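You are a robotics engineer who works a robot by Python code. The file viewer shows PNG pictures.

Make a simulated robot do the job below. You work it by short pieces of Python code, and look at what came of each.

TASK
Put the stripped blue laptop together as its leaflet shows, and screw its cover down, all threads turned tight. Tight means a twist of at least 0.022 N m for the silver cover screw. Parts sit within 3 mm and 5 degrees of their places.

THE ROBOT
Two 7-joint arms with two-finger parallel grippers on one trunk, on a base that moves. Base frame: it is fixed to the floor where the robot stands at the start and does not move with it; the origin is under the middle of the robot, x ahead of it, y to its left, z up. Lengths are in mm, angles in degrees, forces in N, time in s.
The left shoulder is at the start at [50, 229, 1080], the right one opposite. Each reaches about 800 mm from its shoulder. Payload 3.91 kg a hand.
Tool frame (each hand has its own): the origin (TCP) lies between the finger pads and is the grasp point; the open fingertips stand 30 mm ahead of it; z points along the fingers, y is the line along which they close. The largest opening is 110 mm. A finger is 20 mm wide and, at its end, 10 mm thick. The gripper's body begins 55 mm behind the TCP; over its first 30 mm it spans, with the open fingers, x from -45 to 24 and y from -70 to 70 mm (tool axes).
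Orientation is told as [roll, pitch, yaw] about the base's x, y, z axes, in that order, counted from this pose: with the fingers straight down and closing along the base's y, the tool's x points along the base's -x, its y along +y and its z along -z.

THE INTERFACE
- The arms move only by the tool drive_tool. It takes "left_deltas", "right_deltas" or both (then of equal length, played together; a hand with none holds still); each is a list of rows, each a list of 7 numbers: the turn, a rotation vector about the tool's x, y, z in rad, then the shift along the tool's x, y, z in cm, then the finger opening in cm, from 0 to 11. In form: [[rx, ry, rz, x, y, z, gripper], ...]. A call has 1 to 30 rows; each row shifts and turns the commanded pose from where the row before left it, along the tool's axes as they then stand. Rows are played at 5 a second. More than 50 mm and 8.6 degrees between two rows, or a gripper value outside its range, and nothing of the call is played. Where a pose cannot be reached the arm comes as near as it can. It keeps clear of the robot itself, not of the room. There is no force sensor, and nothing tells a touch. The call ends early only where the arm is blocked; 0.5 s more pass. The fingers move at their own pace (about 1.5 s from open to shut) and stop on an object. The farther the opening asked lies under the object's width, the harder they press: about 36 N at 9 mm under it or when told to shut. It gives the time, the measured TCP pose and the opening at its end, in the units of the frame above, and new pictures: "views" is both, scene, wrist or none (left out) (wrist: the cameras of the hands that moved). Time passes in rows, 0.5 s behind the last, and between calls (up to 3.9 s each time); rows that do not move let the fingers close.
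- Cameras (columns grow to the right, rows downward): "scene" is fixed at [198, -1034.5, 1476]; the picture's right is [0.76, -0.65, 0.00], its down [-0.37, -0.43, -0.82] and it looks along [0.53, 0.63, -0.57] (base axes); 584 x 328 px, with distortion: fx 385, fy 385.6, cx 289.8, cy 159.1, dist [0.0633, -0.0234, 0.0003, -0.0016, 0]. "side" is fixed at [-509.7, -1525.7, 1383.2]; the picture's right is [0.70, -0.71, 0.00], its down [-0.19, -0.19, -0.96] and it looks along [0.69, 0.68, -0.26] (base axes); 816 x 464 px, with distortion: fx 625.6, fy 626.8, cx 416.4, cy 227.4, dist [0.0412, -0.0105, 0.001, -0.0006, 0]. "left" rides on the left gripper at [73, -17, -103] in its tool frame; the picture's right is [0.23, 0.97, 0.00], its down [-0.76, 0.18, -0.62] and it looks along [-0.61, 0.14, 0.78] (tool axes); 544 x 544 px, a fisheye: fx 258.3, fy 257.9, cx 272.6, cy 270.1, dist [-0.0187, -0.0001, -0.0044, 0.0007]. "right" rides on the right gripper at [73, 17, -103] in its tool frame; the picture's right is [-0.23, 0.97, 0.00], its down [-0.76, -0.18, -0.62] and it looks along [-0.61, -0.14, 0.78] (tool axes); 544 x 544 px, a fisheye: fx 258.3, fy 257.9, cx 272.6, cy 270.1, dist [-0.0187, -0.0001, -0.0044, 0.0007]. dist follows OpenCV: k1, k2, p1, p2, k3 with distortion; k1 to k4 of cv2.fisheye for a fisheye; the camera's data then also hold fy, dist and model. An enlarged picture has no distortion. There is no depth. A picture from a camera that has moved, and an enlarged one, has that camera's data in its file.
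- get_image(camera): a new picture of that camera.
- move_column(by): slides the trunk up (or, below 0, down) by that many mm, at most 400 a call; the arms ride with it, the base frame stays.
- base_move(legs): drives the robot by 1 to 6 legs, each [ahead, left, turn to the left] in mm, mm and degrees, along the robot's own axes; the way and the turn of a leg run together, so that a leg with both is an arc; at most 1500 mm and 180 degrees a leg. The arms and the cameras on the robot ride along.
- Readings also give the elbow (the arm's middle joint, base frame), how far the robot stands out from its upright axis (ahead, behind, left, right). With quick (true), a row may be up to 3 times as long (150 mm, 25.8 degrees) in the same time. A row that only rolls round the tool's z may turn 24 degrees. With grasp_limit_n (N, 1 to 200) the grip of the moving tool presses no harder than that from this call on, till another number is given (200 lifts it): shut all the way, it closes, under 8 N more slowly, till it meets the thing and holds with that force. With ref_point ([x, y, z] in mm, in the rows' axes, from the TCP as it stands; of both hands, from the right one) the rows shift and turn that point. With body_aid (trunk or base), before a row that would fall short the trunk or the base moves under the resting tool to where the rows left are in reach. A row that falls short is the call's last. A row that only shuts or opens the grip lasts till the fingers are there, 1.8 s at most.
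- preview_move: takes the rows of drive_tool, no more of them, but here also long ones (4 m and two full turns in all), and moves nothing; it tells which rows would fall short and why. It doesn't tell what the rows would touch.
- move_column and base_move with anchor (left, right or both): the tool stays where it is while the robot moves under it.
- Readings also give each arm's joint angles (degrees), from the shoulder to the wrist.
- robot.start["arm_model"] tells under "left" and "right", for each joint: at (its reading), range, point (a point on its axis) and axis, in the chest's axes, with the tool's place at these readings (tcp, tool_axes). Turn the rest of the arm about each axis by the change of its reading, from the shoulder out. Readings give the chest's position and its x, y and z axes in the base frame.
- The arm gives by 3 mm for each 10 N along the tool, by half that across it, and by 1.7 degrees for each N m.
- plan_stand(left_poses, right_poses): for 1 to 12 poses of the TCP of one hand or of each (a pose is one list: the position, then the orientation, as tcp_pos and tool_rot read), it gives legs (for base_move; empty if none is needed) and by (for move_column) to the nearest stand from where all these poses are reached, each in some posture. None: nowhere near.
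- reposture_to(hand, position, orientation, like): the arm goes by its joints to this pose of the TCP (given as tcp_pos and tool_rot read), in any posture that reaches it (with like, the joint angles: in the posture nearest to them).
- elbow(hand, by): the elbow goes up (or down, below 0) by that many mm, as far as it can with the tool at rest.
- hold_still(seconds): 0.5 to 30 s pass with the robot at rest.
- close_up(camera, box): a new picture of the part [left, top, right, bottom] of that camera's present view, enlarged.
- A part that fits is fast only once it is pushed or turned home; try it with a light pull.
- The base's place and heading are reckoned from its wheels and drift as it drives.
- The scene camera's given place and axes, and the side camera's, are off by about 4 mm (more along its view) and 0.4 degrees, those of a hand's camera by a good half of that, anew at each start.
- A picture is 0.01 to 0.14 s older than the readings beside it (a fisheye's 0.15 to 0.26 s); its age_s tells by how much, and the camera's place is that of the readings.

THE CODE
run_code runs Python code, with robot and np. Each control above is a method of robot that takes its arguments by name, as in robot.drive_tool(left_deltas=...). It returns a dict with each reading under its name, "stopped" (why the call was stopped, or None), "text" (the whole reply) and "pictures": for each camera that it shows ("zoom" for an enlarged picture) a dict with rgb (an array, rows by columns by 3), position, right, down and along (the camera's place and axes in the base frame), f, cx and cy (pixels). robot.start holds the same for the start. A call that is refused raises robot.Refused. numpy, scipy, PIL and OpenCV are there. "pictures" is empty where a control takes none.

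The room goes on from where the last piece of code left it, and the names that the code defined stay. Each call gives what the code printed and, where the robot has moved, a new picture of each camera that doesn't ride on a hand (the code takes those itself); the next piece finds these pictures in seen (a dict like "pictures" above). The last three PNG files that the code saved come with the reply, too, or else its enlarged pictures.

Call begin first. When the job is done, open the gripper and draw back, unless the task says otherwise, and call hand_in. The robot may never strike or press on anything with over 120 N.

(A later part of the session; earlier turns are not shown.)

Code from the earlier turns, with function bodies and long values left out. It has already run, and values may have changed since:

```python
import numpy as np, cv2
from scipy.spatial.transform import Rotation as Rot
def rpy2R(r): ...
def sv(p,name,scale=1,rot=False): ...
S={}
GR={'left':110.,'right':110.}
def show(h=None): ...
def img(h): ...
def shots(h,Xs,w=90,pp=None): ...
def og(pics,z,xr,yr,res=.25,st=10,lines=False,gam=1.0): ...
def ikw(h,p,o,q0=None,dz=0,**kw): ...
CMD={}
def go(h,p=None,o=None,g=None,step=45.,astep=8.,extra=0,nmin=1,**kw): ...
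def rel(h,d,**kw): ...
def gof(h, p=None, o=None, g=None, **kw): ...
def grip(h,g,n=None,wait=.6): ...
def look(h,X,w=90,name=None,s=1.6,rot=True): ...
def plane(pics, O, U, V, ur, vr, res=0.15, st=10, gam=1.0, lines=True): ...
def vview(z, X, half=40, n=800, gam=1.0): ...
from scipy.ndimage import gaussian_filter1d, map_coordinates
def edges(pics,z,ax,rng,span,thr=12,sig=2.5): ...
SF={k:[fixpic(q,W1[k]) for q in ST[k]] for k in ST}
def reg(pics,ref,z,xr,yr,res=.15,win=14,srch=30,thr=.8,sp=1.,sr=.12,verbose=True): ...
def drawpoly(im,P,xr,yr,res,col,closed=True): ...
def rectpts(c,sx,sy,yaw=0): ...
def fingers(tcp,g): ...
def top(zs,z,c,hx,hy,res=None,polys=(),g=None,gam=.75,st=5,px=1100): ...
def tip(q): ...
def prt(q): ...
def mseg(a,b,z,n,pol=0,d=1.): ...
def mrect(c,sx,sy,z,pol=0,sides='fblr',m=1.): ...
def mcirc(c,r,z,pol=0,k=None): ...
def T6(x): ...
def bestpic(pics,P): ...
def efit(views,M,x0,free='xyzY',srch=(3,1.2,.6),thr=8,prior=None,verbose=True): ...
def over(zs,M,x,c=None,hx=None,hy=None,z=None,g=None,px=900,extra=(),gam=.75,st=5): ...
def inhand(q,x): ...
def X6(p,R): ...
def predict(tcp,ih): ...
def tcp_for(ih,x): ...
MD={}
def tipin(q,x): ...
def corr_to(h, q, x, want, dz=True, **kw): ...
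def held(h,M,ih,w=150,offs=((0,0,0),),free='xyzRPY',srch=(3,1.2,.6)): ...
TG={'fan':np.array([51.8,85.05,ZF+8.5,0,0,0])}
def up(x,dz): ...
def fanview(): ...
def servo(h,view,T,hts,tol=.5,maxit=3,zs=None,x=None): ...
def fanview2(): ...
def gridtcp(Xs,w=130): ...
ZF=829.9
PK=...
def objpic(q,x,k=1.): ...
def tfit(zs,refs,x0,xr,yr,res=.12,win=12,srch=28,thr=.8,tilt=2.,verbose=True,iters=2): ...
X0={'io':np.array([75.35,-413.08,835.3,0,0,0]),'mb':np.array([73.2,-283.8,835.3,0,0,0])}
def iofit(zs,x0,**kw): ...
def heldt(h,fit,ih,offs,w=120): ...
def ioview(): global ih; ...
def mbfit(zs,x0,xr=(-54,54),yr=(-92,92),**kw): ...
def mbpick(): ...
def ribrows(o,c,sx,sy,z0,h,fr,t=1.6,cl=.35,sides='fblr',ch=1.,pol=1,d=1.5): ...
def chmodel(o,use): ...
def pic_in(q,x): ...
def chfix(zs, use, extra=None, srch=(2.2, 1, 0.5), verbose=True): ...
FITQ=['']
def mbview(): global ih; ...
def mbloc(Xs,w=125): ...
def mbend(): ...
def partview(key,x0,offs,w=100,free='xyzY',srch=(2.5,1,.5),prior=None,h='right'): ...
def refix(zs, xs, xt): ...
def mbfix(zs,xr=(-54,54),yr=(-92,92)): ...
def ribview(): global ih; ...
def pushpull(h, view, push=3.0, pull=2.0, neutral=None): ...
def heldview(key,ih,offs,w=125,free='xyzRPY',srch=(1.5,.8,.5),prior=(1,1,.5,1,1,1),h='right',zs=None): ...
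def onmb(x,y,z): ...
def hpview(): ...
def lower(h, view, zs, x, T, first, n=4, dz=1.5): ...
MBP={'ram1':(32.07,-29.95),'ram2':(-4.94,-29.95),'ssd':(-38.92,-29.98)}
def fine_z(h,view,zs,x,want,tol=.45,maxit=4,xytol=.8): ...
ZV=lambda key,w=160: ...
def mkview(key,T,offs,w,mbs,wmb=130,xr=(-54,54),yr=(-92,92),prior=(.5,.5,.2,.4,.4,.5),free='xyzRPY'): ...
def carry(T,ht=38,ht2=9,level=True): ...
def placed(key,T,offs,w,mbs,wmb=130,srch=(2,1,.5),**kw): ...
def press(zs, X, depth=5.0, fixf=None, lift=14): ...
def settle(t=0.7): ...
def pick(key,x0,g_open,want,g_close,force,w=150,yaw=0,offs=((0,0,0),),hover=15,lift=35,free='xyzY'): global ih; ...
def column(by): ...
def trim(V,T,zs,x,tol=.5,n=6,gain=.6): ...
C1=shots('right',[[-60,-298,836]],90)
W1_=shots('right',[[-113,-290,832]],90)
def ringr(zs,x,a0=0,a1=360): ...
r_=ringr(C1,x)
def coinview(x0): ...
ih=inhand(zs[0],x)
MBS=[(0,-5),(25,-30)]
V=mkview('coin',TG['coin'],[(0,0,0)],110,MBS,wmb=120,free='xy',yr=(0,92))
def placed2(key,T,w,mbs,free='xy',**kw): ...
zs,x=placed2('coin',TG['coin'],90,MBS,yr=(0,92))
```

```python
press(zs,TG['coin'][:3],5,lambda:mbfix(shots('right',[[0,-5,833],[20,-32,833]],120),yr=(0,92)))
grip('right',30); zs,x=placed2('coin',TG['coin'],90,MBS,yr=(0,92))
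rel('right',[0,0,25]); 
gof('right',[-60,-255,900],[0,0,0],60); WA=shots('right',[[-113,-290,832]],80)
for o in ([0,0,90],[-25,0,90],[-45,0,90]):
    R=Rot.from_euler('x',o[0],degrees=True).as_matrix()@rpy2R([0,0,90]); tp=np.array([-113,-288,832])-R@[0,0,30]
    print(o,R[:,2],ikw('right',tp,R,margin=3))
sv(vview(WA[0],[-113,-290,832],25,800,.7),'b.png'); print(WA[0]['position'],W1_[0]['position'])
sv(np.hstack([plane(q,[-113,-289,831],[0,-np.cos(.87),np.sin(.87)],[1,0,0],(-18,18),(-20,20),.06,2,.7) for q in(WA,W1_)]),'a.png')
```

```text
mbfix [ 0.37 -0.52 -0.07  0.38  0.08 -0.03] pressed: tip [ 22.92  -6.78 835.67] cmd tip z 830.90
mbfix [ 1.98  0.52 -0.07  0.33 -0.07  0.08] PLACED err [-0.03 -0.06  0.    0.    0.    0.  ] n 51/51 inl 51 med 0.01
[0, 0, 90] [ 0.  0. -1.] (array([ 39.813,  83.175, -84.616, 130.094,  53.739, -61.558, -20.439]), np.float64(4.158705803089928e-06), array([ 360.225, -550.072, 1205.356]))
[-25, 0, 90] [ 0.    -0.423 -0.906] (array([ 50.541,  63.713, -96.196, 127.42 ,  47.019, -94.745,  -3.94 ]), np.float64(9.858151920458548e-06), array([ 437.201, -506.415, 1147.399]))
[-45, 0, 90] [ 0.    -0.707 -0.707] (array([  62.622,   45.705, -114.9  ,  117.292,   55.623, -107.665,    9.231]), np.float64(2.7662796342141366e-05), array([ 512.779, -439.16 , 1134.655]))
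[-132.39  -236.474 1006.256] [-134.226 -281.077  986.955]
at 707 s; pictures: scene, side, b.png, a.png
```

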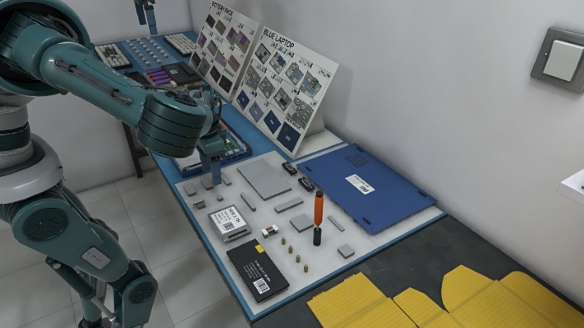

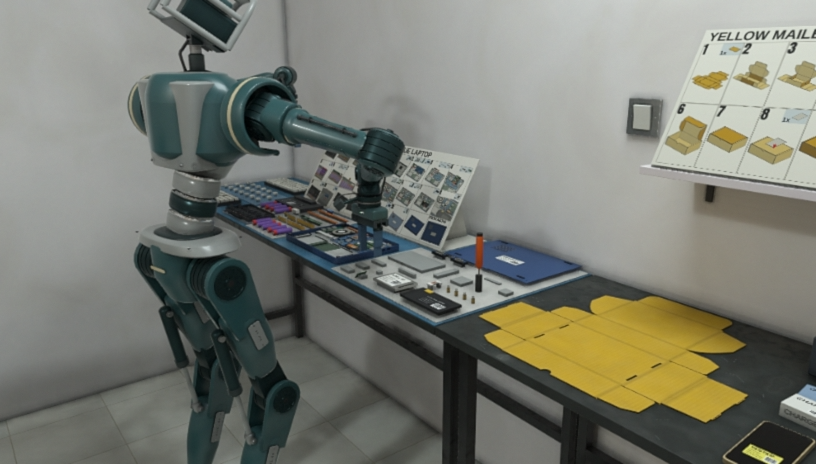

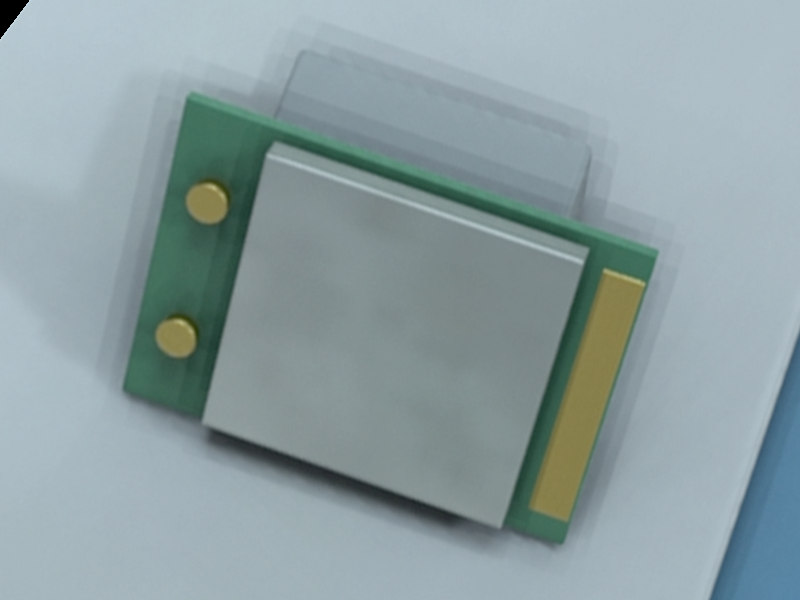

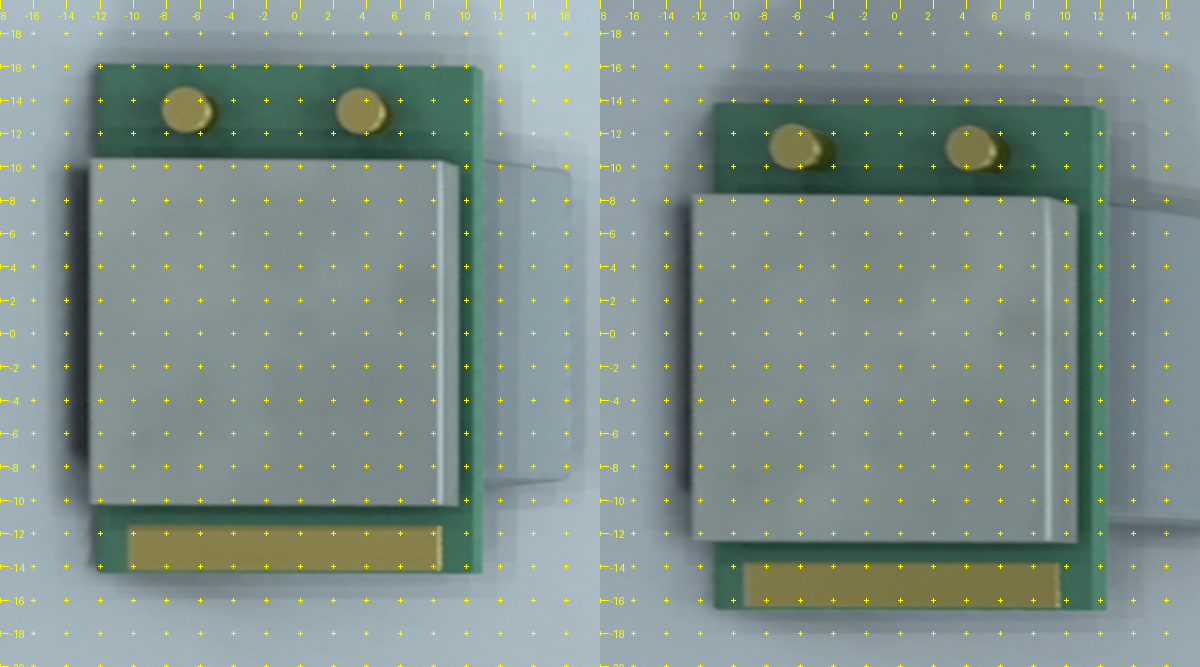

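```python
MD['wifi']=np.vstack([mrect((0,0),30,22,0,0,'fb'),mseg((10.2,11),(14,11),0,(0,1),0,.5),mseg((-14,11),(-11.5,11),0,(0,1),0,.5),mrect((-.8,0),20.4,20,1.8,-1,'fb'),mseg((-12.35,-8),(-12.35,8),0,(1,0),-1),mseg((-14.5,9.2),(-12.8,9.2),0,(0,1),-1,.4),mseg((-14.5,-9.2),(-12.8,-9.2),0,(0,-1),-1,.4),mcirc((12.2,5.1),1.35,1,-1,12),mcirc((12.2,-5.1),1.35,1,-1,12)])
xa=efit(WA,MD['wifi'],[-112,-288.5,831,-48,0,0],'xyzRY',(2,1,.5),prior=[3,3,2,5,1,3])
xb=efit(W1_,MD['wifi'],[-114.4,-289.3,831.4,-48,0,0],'xyzRY',(2,1,.5),prior=[3,3,2,5,1,3])
for q,y in((WA,xa),(W1_,xb)):
    o_=[objpic(k,y) for k in q]; print(o_[0]['position'],edges(o_,0,1,(-13,13),(13.8,14.6),15),edges(o_,1.8,1,(-13,13),(-5,5),15),edges(o_,0,0,(-17,17),(-2,2),15))
def overp(zs,M,x,hx=20,hy=18,res=.06):
    o_=[objpic(k,x) for k in zs]; return over(o_,M,np.zeros(6),c=(0,0),hx=hx,hy=hy,z=0,px=650)
sv(np.hstack([overp(WA,MD['wifi'],xa),overp(W1_,MD['wifi'],xb)]),'a.png')
```

```text
fit [-112.42 -287.61  832.49  -46.89    0.      0.09] n 136/136 inl 115 med 0.09
fit [-114.61 -288.97  832.29  -48.71    0.      0.11] n 135/136 inl 128 med 0.08
[-19.885 -91.887 156.111] [(-12.5, -38), (-11.6, -116), (-11.0, -78), (11.05, 100)] [(-11.9, -115), (-11.1, 201), (-10.25, 127), (-9.9, -145), (9.8, -204), (11.05, 82), (12.15, 52)] [(-16.55, -47), (-15.75, -35), (-15.05, -99), (-12.2, -90), (-11.5, -33), (-10.95, 199), (9.5, -219), (10.2, 25), (11.3, 19), (15.1, 110), (15.95, 37)]
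[ -19.606 -110.979  108.018] [(-12.7, -20), (-11.95, -72), (-11.15, -59), (11.4, 65)] [(-12.8, -97), (-11.95, 171), (-11.4, -18), (-10.5, 120), (-10.1, -108), (10.1, -164), (11.05, 61)] [(-16.4, -47), (-15.7, -31), (-15.0, -90), (-12.2, -94), (-11.45, -32), (-10.95, 189), (9.65, -202), (10.2, 18), (15.05, 51), (16.05, 29)]
at 707 s; pictures: a.png
```

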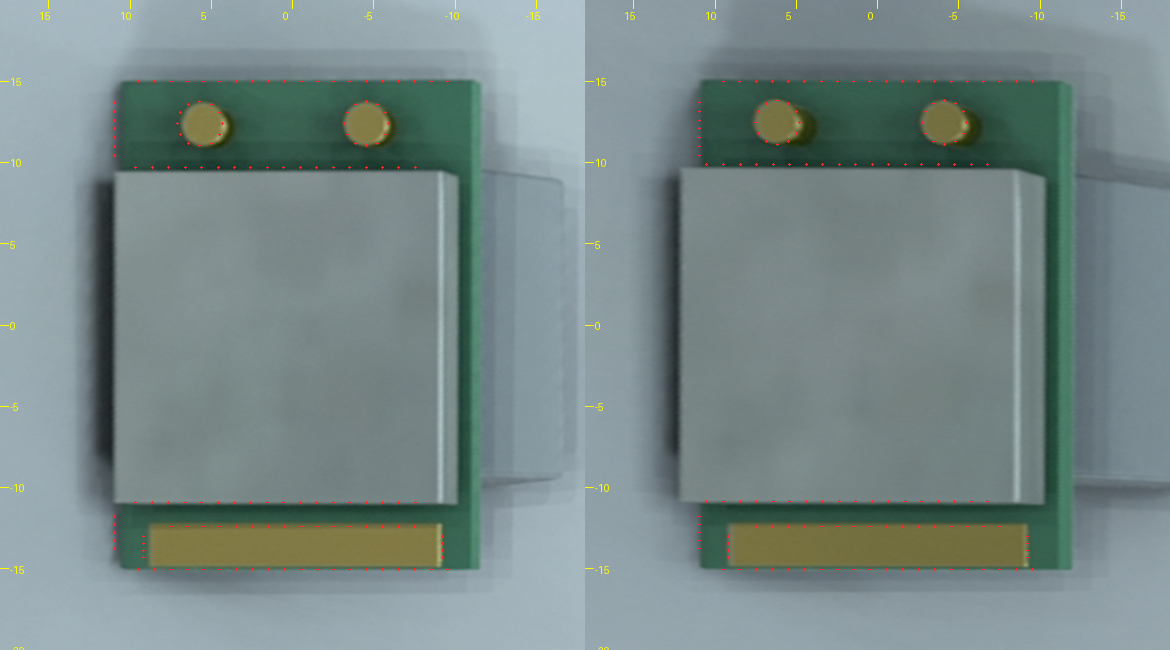

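```python
MD['wifi']=np.vstack([mrect((0,0),30,22,0,0,'fb'),mrect((-.75,0),20.3,20,1.8,-1,'fbl'),mseg((-12.2,-8),(-12.2,8),0,(1,0),-1),mseg((-14.5,9.1),(-12.8,9.1),0,(0,1),-1,.4),mseg((-14.5,-9.1),(-12.8,-9.1),0,(0,-1),-1,.4),mcirc((12.2,5.1),1.35,1,-1,12),mcirc((12.2,-5.1),1.35,1,-1,12)])
xw=np.array([-113.5,-288.3,832.4,-48.5,0,.1]); pw_,Rw=T6(xw); Rg=Rw@rpy2R([0,0,90])
def tcpat(x,t,Rg): p,R=T6(x); return p+R@np.array(t,float)-Rg@[0,0,30]
print(ikw('right',tcpat(xw,[0,-1.5,-2],Rg),Rg,margin=2),ikw('right',tcpat(xw,[0,-1.5,40],Rg),Rg,margin=2))
go('right',[-80,-250,920],[0,0,90],40)
go('right',tcpat(xw,[0,-1.5,45],Rg)+[0,0,15],Rg)
gof('right',tcpat(xw,[0,-1.5,18],Rg),Rg,step=8); show('right')
wview=lambda x0:partview('wifi',x0,[(0,0,0)],100,'xyzRY',(2.5,1,.5),prior=[3,3,1.5,2,1,3])
zs,x=wview(xw)
sv(overp(zs,MD['wifi'],x),'a.png')
look('scene',[-113,-220,880],200,'c',1.5)
```

```text
(array([  63.783,   43.031, -117.708,  115.31 ,   57.534, -108.944,   10.917]), np.float64(2.9401859470994542e-05), array([ 521.876, -427.644, 1133.873])) (array([  67.993,   38.427, -117.064,  117.365,   64.854, -111.935,   14.848]), np.float64(3.6425999716755415e-05), array([ 541.912, -405.802, 1144.075]))
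right [-114.7 -253.3  865.9] [-0.1 48.2 90.1] open 41.0 J [  72   39 -125  117   65 -106   16] elb z 1154 t 715.5
fit [-113.3  -288.89  831.89  -48.33    0.      0.19] n 142/142 inl 129 med 0.06
  tip in [-0.24 -2.28 19.  ] [ 0.16  0.   89.96] n 142/142 inl 129 med 0.06
at 715 s; pictures: scene, side, a.png, c.png
```

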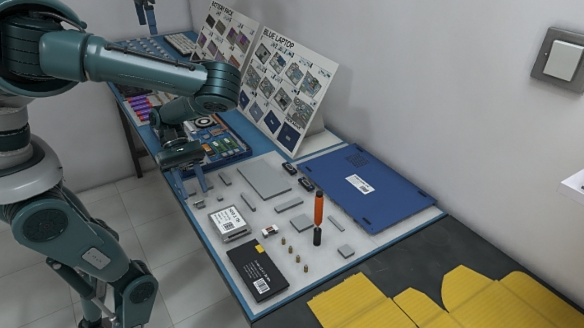

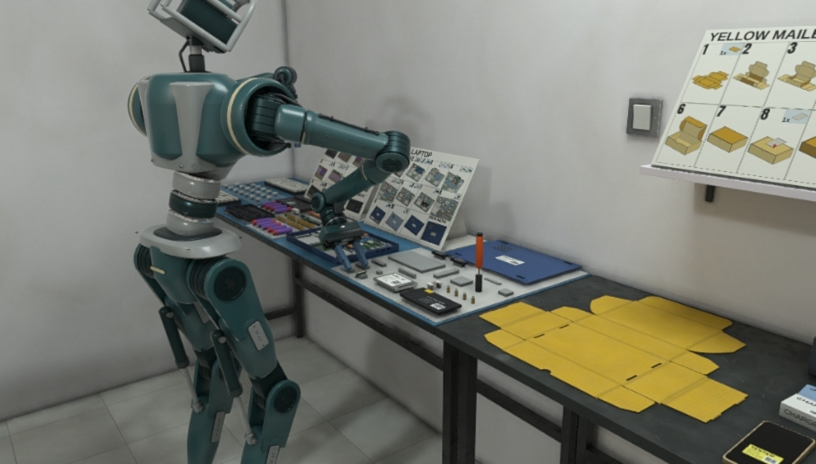

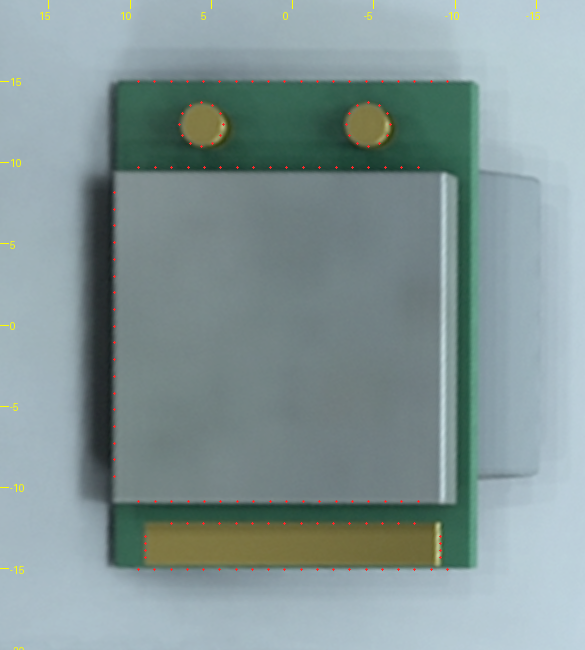

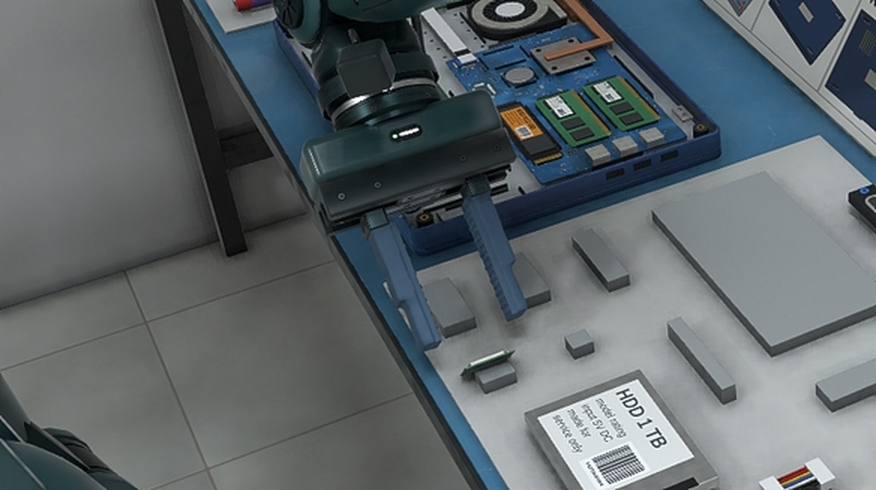

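```python
GR['right']=36
corr_to('right',zs[0],x,[0,-1.5,5],step=4); zs,x=wview(x)
zs,x=fine_z('right',wview,zs,x,np.array([0,-1.5,-2.0]),tol=.5,xytol=.9)
print('grip',grip('right',18,8,wait=1.2)); zs,x=wview(x); ih=inhand(zs[0],x)
assert S['right_opening']>27
rel('right',[0,6,10],step=2); rel('right',[0,0,35],step=10)
go('right',[-70,-240,905],[0,0,90]); settle(.7)
zs,x=heldview('wifi',ih,[(0,0,0)],110,prior=(1,1,.5,1,.3,1)); ih=inhand(zs[0],x)
sv(overp(zs,MD['wifi'],x),'a.png')
```

```text
shift [ 0.27 -9.94 -9.89]
fit [-113.69 -287.91  831.65  -48.31    0.      0.18] n 142/142 inl 130 med 0.06
  tip in [-0.07 -1.16  5.36] [-0.01  0.03 89.92] n 142/142 inl 130 med 0.06
shift [ 0.09 -5.72 -4.64]
fit [-114.53 -288.08  831.94  -48.21    0.      0.25] n 142/142 inl 127 med 0.06
  tip in [-0.87 -1.47 -3.01] [ 0.09  0.13 89.99] n 142/142 inl 127 med 0.06
shift [0.87 0.74 0.7 ]
fit [-114.39 -288.75  831.55  -48.34    0.      0.19] n 142/142 inl 121 med 0.06
  tip in [ 0.49 -1.86 -2.26] [ 0.14  0.03 90.06] n 142/142 inl 121 med 0.06
grip 29.2
fit [-113.81 -288.44  831.24  -46.5     0.      0.09] n 133/142 inl 128 med 0.07
  tip in [-0.08 -2.3  -2.12] [ 0.06  1.87 90.12] n 133/142 inl 128 med 0.07
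held [ -70.53 -237.96  877.05    1.38   -0.47   -0.14] tip in [-0.17 -2.31 -1.85] [ 0.14  1.42 90.23] n 132/142 inl 116 med 0.07
at 730 s; pictures: scene, side, a.png
```

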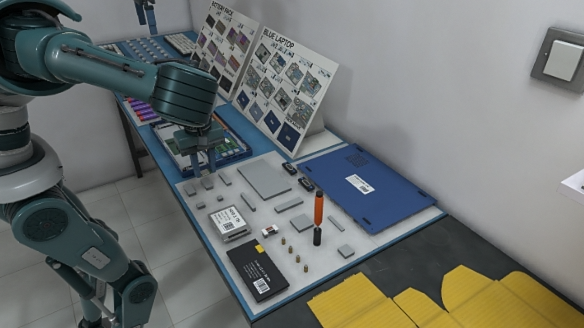

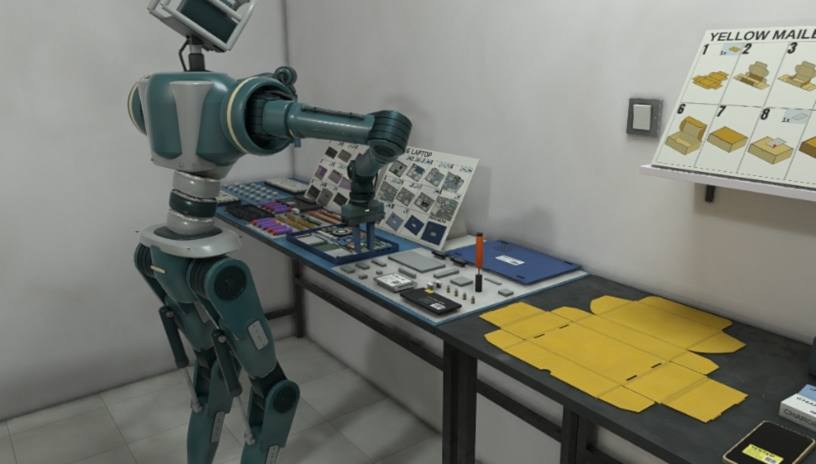

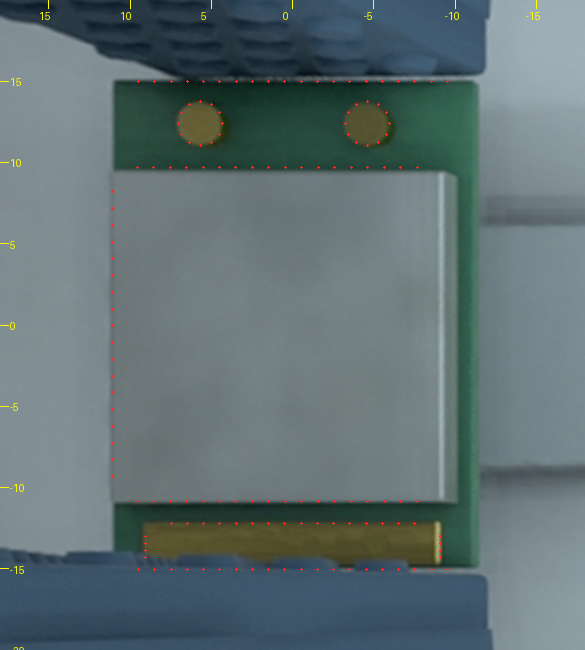

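```python
TG['wifi']=onmb(*MBP['wifi'],.9)
carry(TG['wifi'],40,12)
MBS=[(10,-20),(45,-30)]
V=mkview('wifi',TG['wifi'],[(0,0,0)],110,MBS,wmb=130,free='xyzY',yr=(0,92))
def servo(h,view,T,hts,tol=.5,maxit=3,zs=None,x=None):
    for ht in hts:
        for it in range(maxit):
            if x is not None:
                d=up(T,ht)[:3]-x[:3]
                if it>0 and np.abs(d[:2]).max()<tol and abs(d[2])<.9: break
                if it>0: d=d*np.where(np.abs(d)<1.3,.55,.85)
                dy=T[5]-x[5]; R=CMD[h][1]
                if abs(dy)>.35:
                    dR=Rot.from_euler('z',dy*.8,degrees=True).as_matrix(); o=zs[0]['tcp'][0]-x[:3]; d=d+dR@o-o; R=dR@R
                go(h,CMD[h][0]+d,R,step=3); settle(.6)
            zs,x=view()
    return zs,x
zs,x=V(); zs,x=servo('right',V,TG['wifi'],[5.2],tol=.35,maxit=8,zs=zs,x=x)
sv(top(zs,835.3,T6(TG['wifi'])[0],32,28,px=900),'b.png')
```

```text
right [ 22.4  23.5 873.5] [ 0.  -0.2 90.2] open 29.2 J [  76   20 -106   87   78  -69   -6] elb z 1172 t 736.9
mbfix [ 1.31  0.34 -0.35  0.07 -0.13 -0.02] err [ 0.77  0.82 11.27  1.62 -0.2   0.1 ] tip in [-0.14 -2.42 -1.87] n 131/142 inl 116 med 0.09
mbfix [ 0.94 -0.31  0.07  0.03 -0.23  0.06] err [-0.02 -0.36  6.27  1.55 -0.27  0.1 ] tip in [-0.13 -2.43 -1.86] n 129/142 inl 114 med 0.08
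mbfix [ 2.17  0.58  0.02 -0.04 -0.08 -0.06] err [-0.85  0.16  5.34  1.52 -0.16  0.06] tip in [-0.12 -2.42 -1.86] n 130/142 inl 114 med 0.08
mbfix [ 0.91  0.54 -0.04 -0.03 -0.09 -0.01] err [ 0.48  0.53  5.35  1.5  -0.15  0.04] tip in [-0.13 -2.43 -1.86] n 130/142 inl 114 med 0.08
mbfix [ 1.15  0.63  0.19  0.02 -0.22 -0.05] err [ 0.85 -0.91  5.12  1.49 -0.27  0.08] tip in [-0.13 -2.42 -1.86] n 129/142 inl 115 med 0.08
mbfix [ 1.33  0.41  0.26 -0.05 -0.12 -0.03] err [-0.04 -0.35  5.35  1.51 -0.15  0.06] tip in [-0.12 -2.43 -1.86] n 130/142 inl 114 med 0.08
mbfix [ 0.78 -0.92 -0.29 -0.06 -0.11  0.06] err [-0.41  1.05  5.21  1.52 -0.15  0.06] tip in [-0.13 -2.43 -1.86] n 130/142 inl 114 med 0.08
mbfix [ 0.68 -0.29 -0.1   0.01 -0.09  0.09] err [ 0.5   0.45  5.23  1.54 -0.18  0.06] tip in [-0.13 -2.43 -1.85] n 131/142 inl 114 med 0.08
mbfix [ 2.15  0.89 -0.41 -0.02 -0.08 -0.12] err [-0.01 -0.47  5.3   1.6  -0.17  0.08] tip in [-0.13 -2.42 -1.85] n 131/142 inl 114 med 0.08
at 746 s; pictures: scene, side, b.png
```

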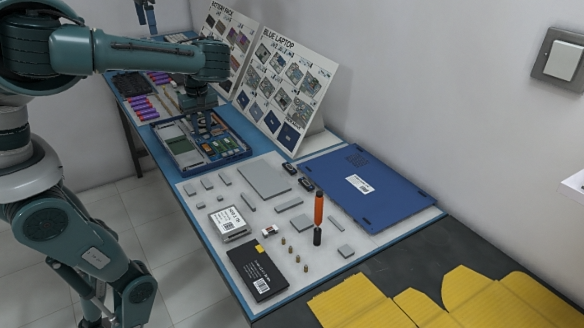

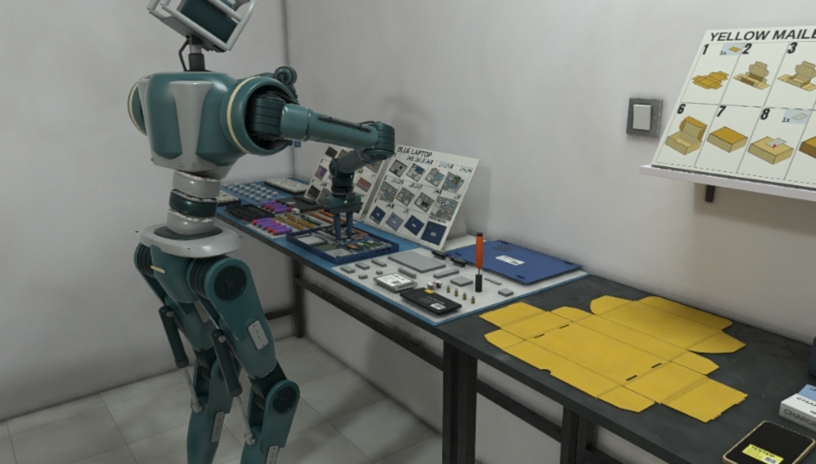

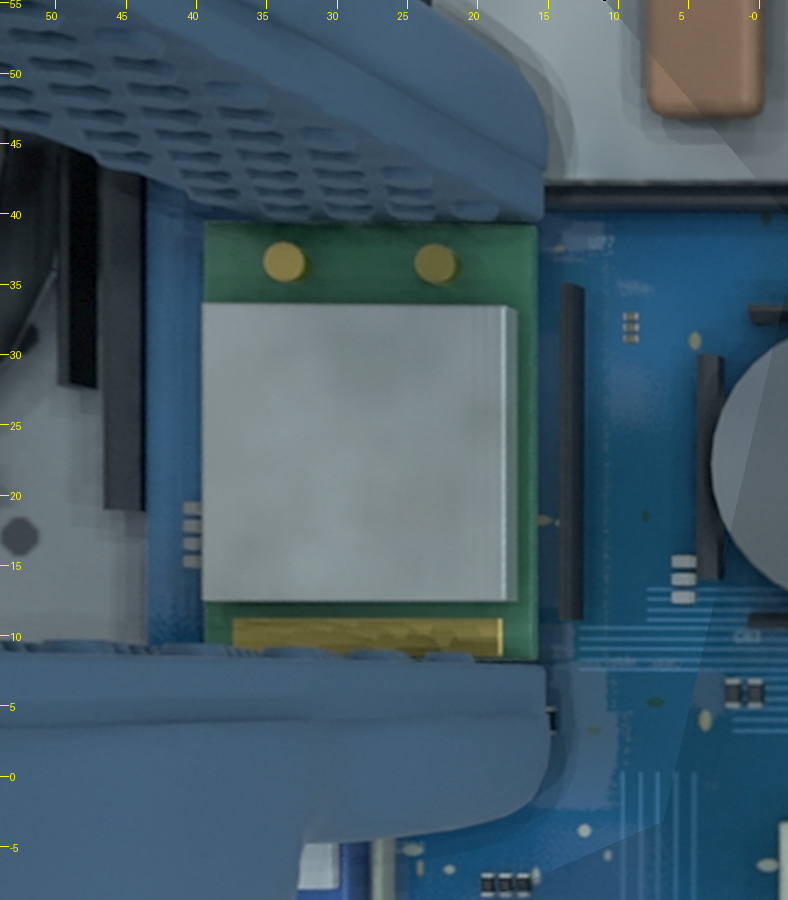

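```python
rel('right',[0,0,-.9]); settle(.5); zs,x=V()
zs,x=trim(V,TG['wifi'],zs,x,.52,5,gain=.4)
grip('right',34); rel('right',[0,0,12],step=3); settle(.5)
zs,x=placed('wifi',TG['wifi'],[(0,0,0)],100,MBS,srch=(1.5,.8,.5),yr=(0,92))
sv(over(zs,MD['wifi'],x,z=834.5,hx=24,hy=22,px=800),'b.png')
```

```text
mbfix [ 0.3   1.31 -0.18  0.01 -0.14 -0.01] err [ 0.11 -0.49  4.52  1.46 -0.17  0.08] tip in [-0.13 -2.42 -1.86] n 130/142 inl 114 med 0.08
mbfix [ 2.04 -0.4  -0.7  -0.06 -0.18  0.  ] PLACED err [ 0.37  0.27 -1.14  0.03 -1.25 -0.26] n 142/142 inl 130 med 0.07
at 749 s; pictures: scene, side, b.png
```

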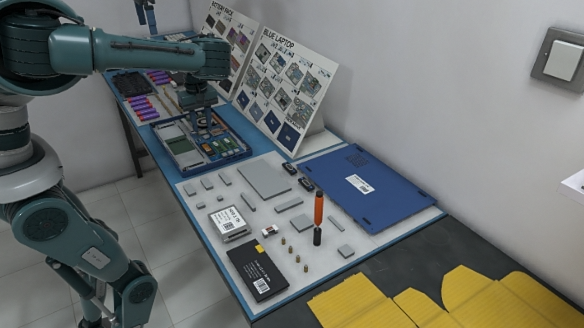

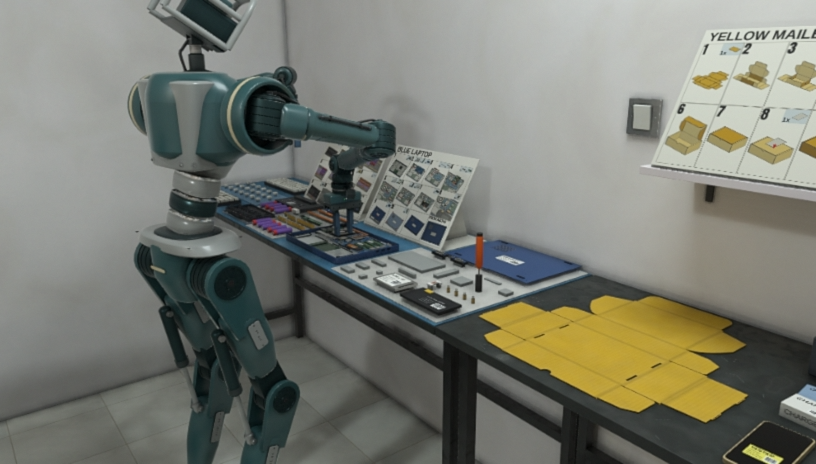

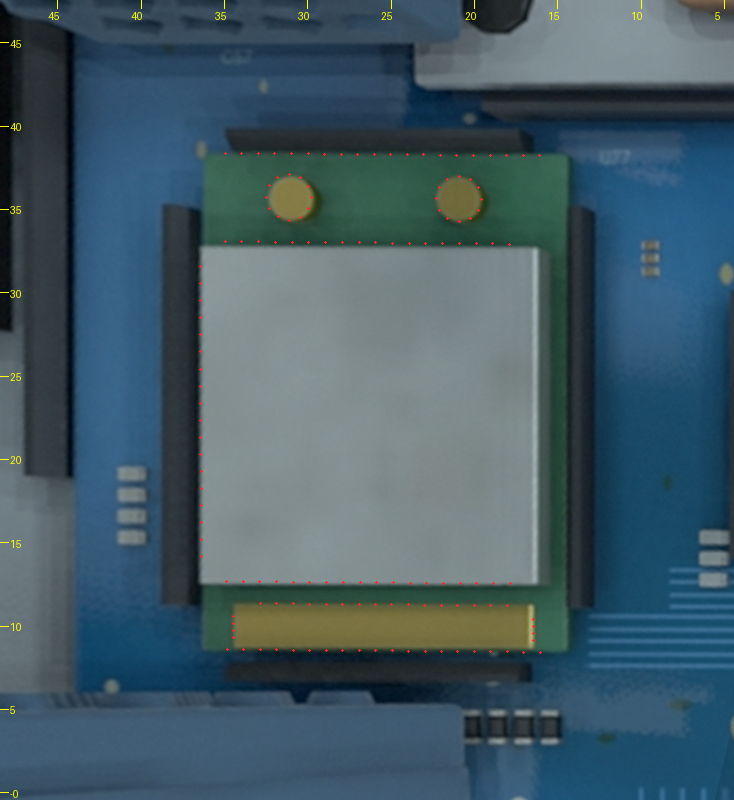

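```python
press(zs,TG['wifi'][:3]+[-.7,-.3,1.8],5,lambda:mbfix(shots('right',[[10,-20,833],[45,-30,833]],120),yr=(0,92)))
grip('right',36); zs,x=placed('wifi',TG['wifi'],[(0,0,0)],100,MBS,srch=(1.5,.8,.5),yr=(0,92))
rel('right',[0,0,25])
sv(np.vstack([og(SF[k],842.9,(135,175),(-410,-250),.12,5,gam=.7) for k in 'ab']),'a.png')
sv(np.vstack([og(SF['e'],841,(-125,-40),(-455,-340),.14,5)]),'b.png')
sv(np.vstack([og(SF['d'],840.6,(-135,-50),(-630,-470),.14,5,gam=.7)]),'c.png')
print([SF[k][0]['position'] for k in 'abed'])
```

```text
mbfix [ 1.19 -1.39 -0.04 -0.01 -0.1   0.07] pressed: tip [ 22.07  25.86 835.34] cmd tip z 830.40
mbfix [ 1.06  0.73 -0.37  0.02 -0.3  -0.01] PLACED err [ 0.03  0.48 -0.9  -0.01 -1.32 -0.27] n 142/142 inl 129 med 0.06
[array([  46.45 , -215.93 , 1055.154]), array([  55.912, -371.127, 1055.434]), array([ -62.584, -372.849, 1109.046]), array([ -64.289, -523.496, 1109.759])]
at 760 s; pictures: scene, side, a.png, b.png, c.png
```

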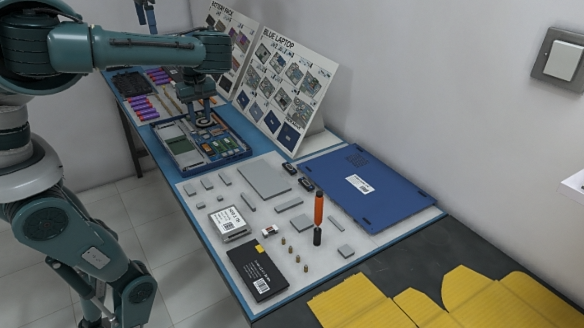

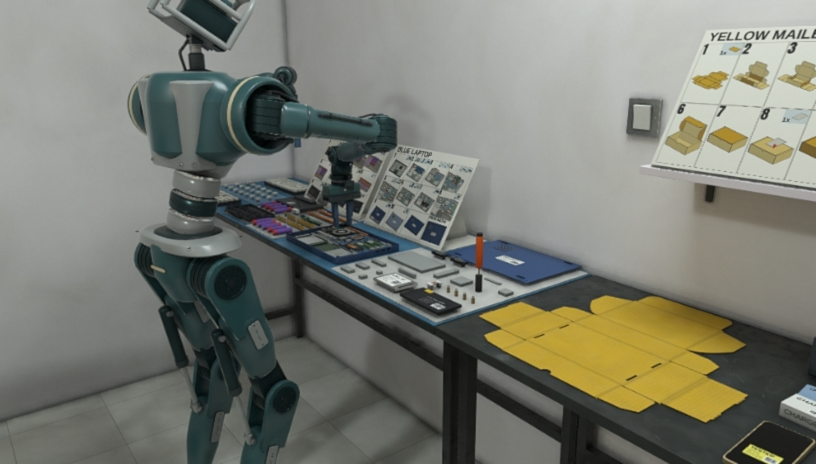

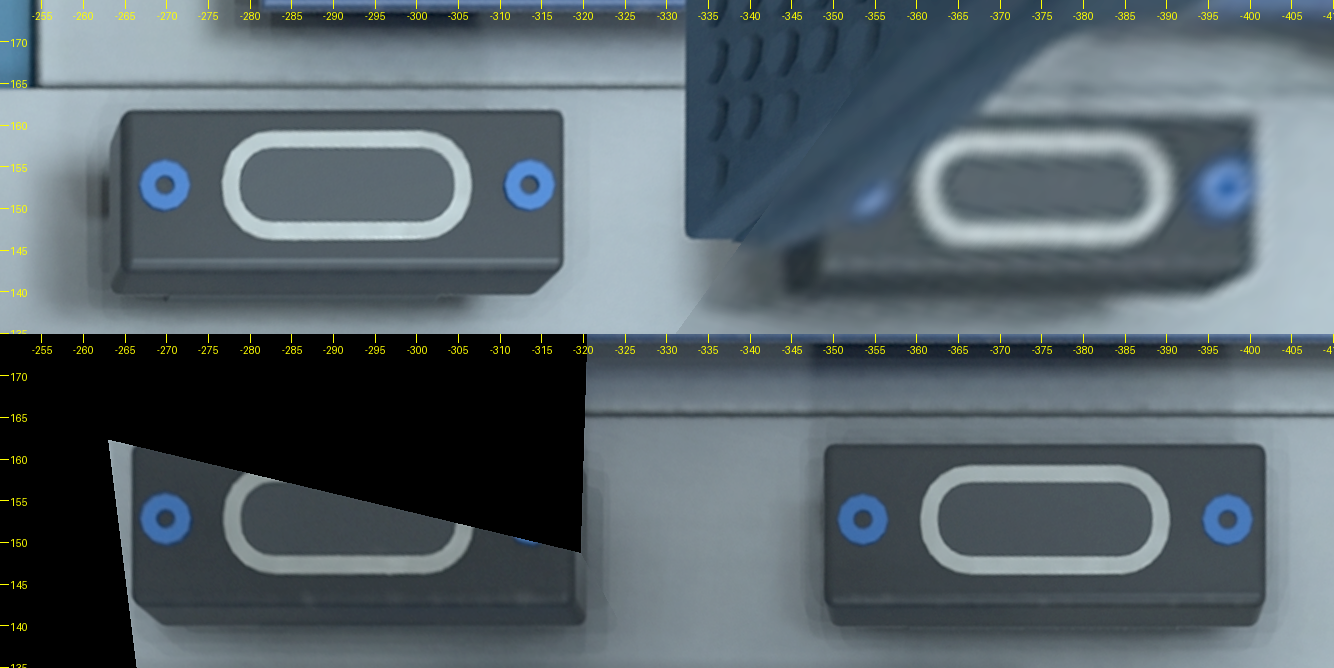

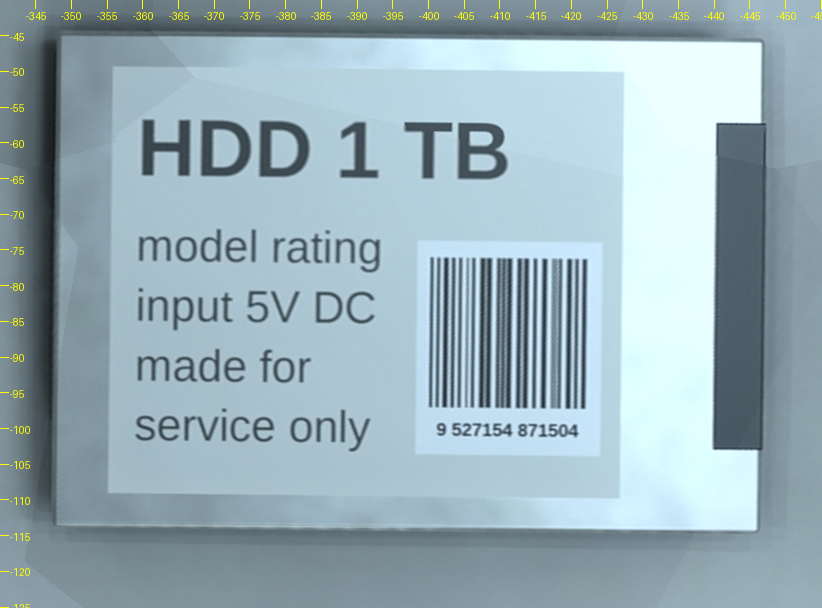

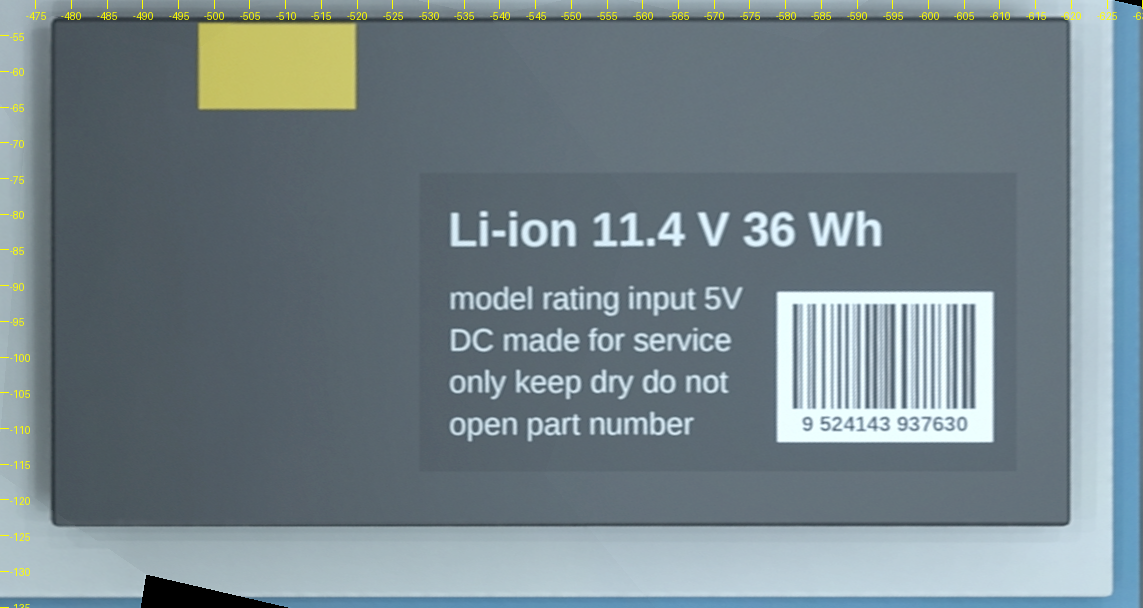

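```python
def mtrack(L,r,z,pol):
    c=mcirc((0,0),r,z,pol,40); c[:,0]+=np.sign(c[:,3])*L; c=c[np.abs(c[:,3])>.05]
    return np.vstack([c,mseg((-L,r),(L,r),z,(0,1),pol,.7),mseg((-L,-r),(L,-r),z,(0,-1),pol,.7)])
MD['spk']=np.vstack([mtrack(8.5,6.5,0,-1),mtrack(8.5,4.5,0,1),mcirc((22,0),3,0,-1,24),mcirc((-22,0),3,0,-1,24)])
X0['spA']=efit([SF['a'],SF['b']],MD['spk'],[152.8,-291.6,842,0,0,-90]); X0['spB']=efit([SF['b']],MD['spk'],[152.8,-375.4,842,0,0,-90])
go('right',[60,-150,910],[0,0,0],62)
print(ikw('right',[143,-291,867],[0,0,0],margin=3),ikw('right',[-58,133,865],[0,0,90],margin=3))
zs,x=pick('spk',X0['spA']-[0,0,.5,0,0,0],62,[0,-10,-4.5],40,15,w=130,yaw=90)
sv(over(zs,MD['spk'],x,hx=25,hy=42,px=900),'a.png')
```

```text
fit [ 152.94 -291.67  842.72    0.      0.    -90.  ] n 336/440 inl 333 med 0.05
fit [ 152.85 -375.37  842.77    0.      0.    -90.01] n 220/220 inl 220 med 0.05
(array([ 72.334,  55.168, -98.567,  74.771,  85.889, -65.158,  34.723]), np.float64(7.225777857969403e-06), array([ 498.977, -473.912, 1184.372])) (array([ 60.677,   2.29 , -89.361,  79.645,  61.202, -84.392,   2.074]), np.float64(1.6163669723172882e-05), array([ 562.858, -216.078, 1093.96 ]))
right [ 142.3 -292.1  887. ] [-0.1 -0.1 -0.1] open 62.0 J [  75   57 -100   77   87  -66   35] elb z 1198 t 767.2
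fit [ 153.6  -292.1   842.79    0.      0.    -90.06] n 220/220 inl 219 med 0.05
  tip in [ 0.52 -9.47 14.69] [ 0.1  -0.01 89.86] n 220/220 inl 219 med 0.05
shift [ -0.52   0.52 -10.69]
fit [ 153.33 -291.11  842.8     0.      0.    -90.02] n 220/220 inl 218 med 0.05
  tip in [ -0.04 -11.03   4.2 ] [ 0.08 -0.09 89.88] n 220/220 inl 218 med 0.05
shift [ 1.03 -0.04 -8.7 ]
fit [ 153.45 -291.89  843.18    0.      0.    -90.02] n 220/220 inl 218 med 0.05
  tip in [ -0.15 -10.46  -5.09] [ 0.09 -0.09 89.89] n 220/220 inl 218 med 0.05
shift [ 0.46 -0.15  0.59]
fit [ 151.75 -291.41  843.64    0.      0.    -90.08] n 220/220 inl 220 med 0.05
  tip in [ 0.49 -9.69 -4.9 ] [ 0.07 -0.04 89.87] n 220/220 inl 220 med 0.05
grip 53.2
fit [ 151.69 -291.94  843.59    0.      0.    -90.15] n 220/220 inl 217 med 0.05
  tip in [-0.12 -9.74 -4.96] [ 0.07 -0.04 89.95] n 220/220 inl 217 med 0.05
held [ 154.25 -291.48  878.42    0.51    0.02  -90.03] tip in [-0.12 -9.83 -4.87] [ 0.01  0.45 89.9 ] n 220/220 inl 219 med 0.05
at 777 s; pictures: scene, side, a.png
```

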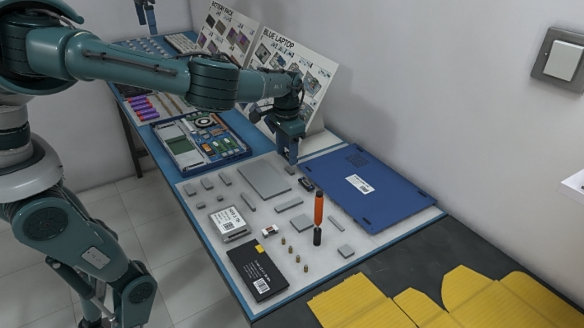

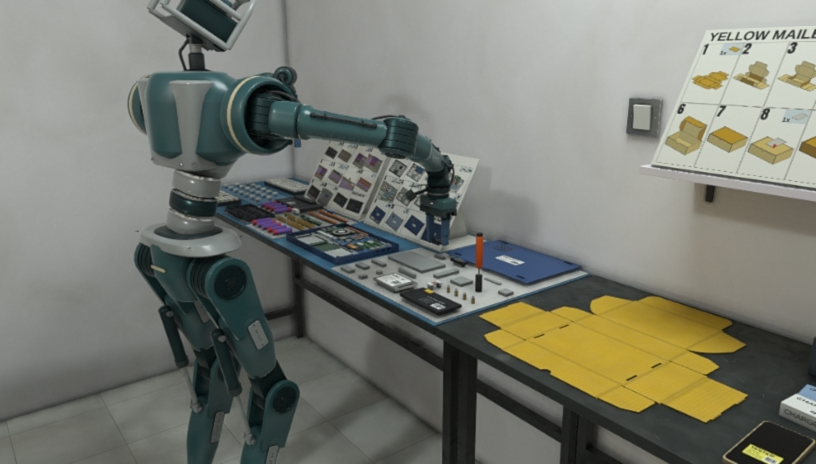

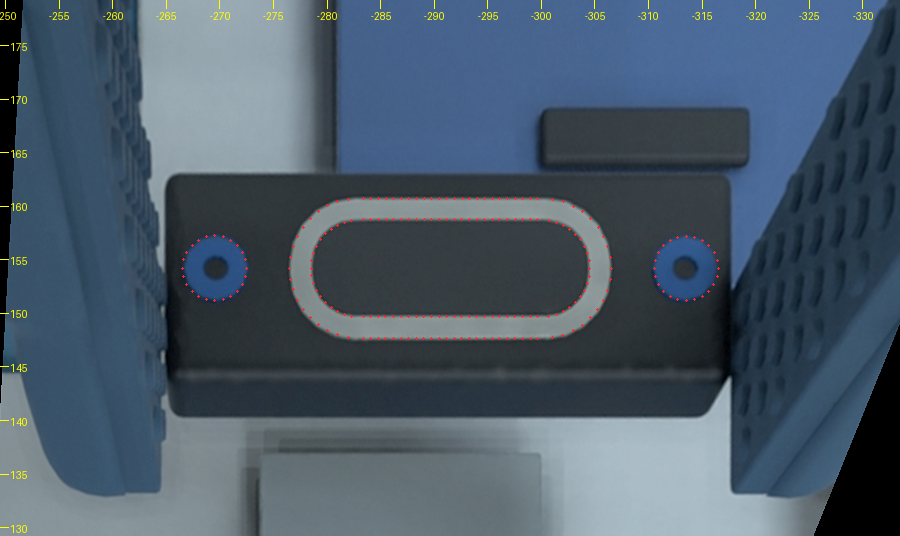

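```python
def mkviewc(key,T,offs,w,chs,use,wc=130,prior=(.5,.5,.2,.4,.4,.5),free='xyzRPY',fit=None):
    def view():
        pp=img('right'); p,R=T6(predict(pp['tcp'],ih))
        zs=shots('right',[p+R@np.array(o,float) for o in offs],w,pp)+shots('right',[[*m,830] for m in chs],wc,pp)
        zs=chfix(zs,use)
        x0=predict(zs[0]['tcp'],ih)
        x=fit(zs[:len(offs)],x0) if fit else efit(zs[:len(offs)],MD[key],x0,free,(1.2,.6),prior=prior,verbose=False)
        print('  err',np.round(x-T,2),'tip in',np.round(tipin(zs[0],x),2),FITQ[0]); return zs,x
    return view
TG['spL']=np.r_[PK['spL'],ZF+9,0,0,0]
go('right',[60,-230,910])
carry(TG['spL'],42,17)
V=mkviewc('spk',TG['spL'],[(0,0,0)],130,[(-65,85),(-65,35)],['hdd:fb','pad:lfb','bat:l','hdd:r'])
zs,x=V(); zs,x=servo('right',V,TG['spL'],[14,4.5],tol=.55,maxit=4,zs=zs,x=x)
sv(over(zs,chmodel(zs[0]['position'],['hdd','pad','spL']),np.zeros(6),z=ZF,c=(-60,90),hx=50,hy=80,px=1100),'a.png')
```

```text
right [-60.2 132.1 880.5] [-0.   0.2 90. ] open 53.2 J [  75    1 -105   82   77  -73    8] elb z 1159 t 784.5
chfix [-0.46 -0.17 -0.2 ] [ 0.01  0.   -0.04] n 482/599 inl 463 med 0.04
  err [ 1.16 -0.59 16.47  0.16 -0.13 -0.09] tip in [-0.11 -9.82 -4.86] n 220/220 inl 219 med 0.05
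chfix [ 0.07 -0.73 -1.3 ] [ 0.01  0.   -0.1 ] n 479/599 inl 466 med 0.05
  err [-0.11  0.2  14.03  0.28 -0.08 -0.08] tip in [-0.11 -9.81 -4.87] n 220/220 inl 218 med 0.05
chfix [ 0.84 -1.57  0.29] [ 0.01  0.   -0.07] n 452/599 inl 450 med 0.06
  err [-0.3  -0.28  5.24  0.18 -0.   -0.09] tip in [-0.11 -9.82 -4.86] n 220/220 inl 220 med 0.05
at 788 s; pictures: scene, side, a.png
```

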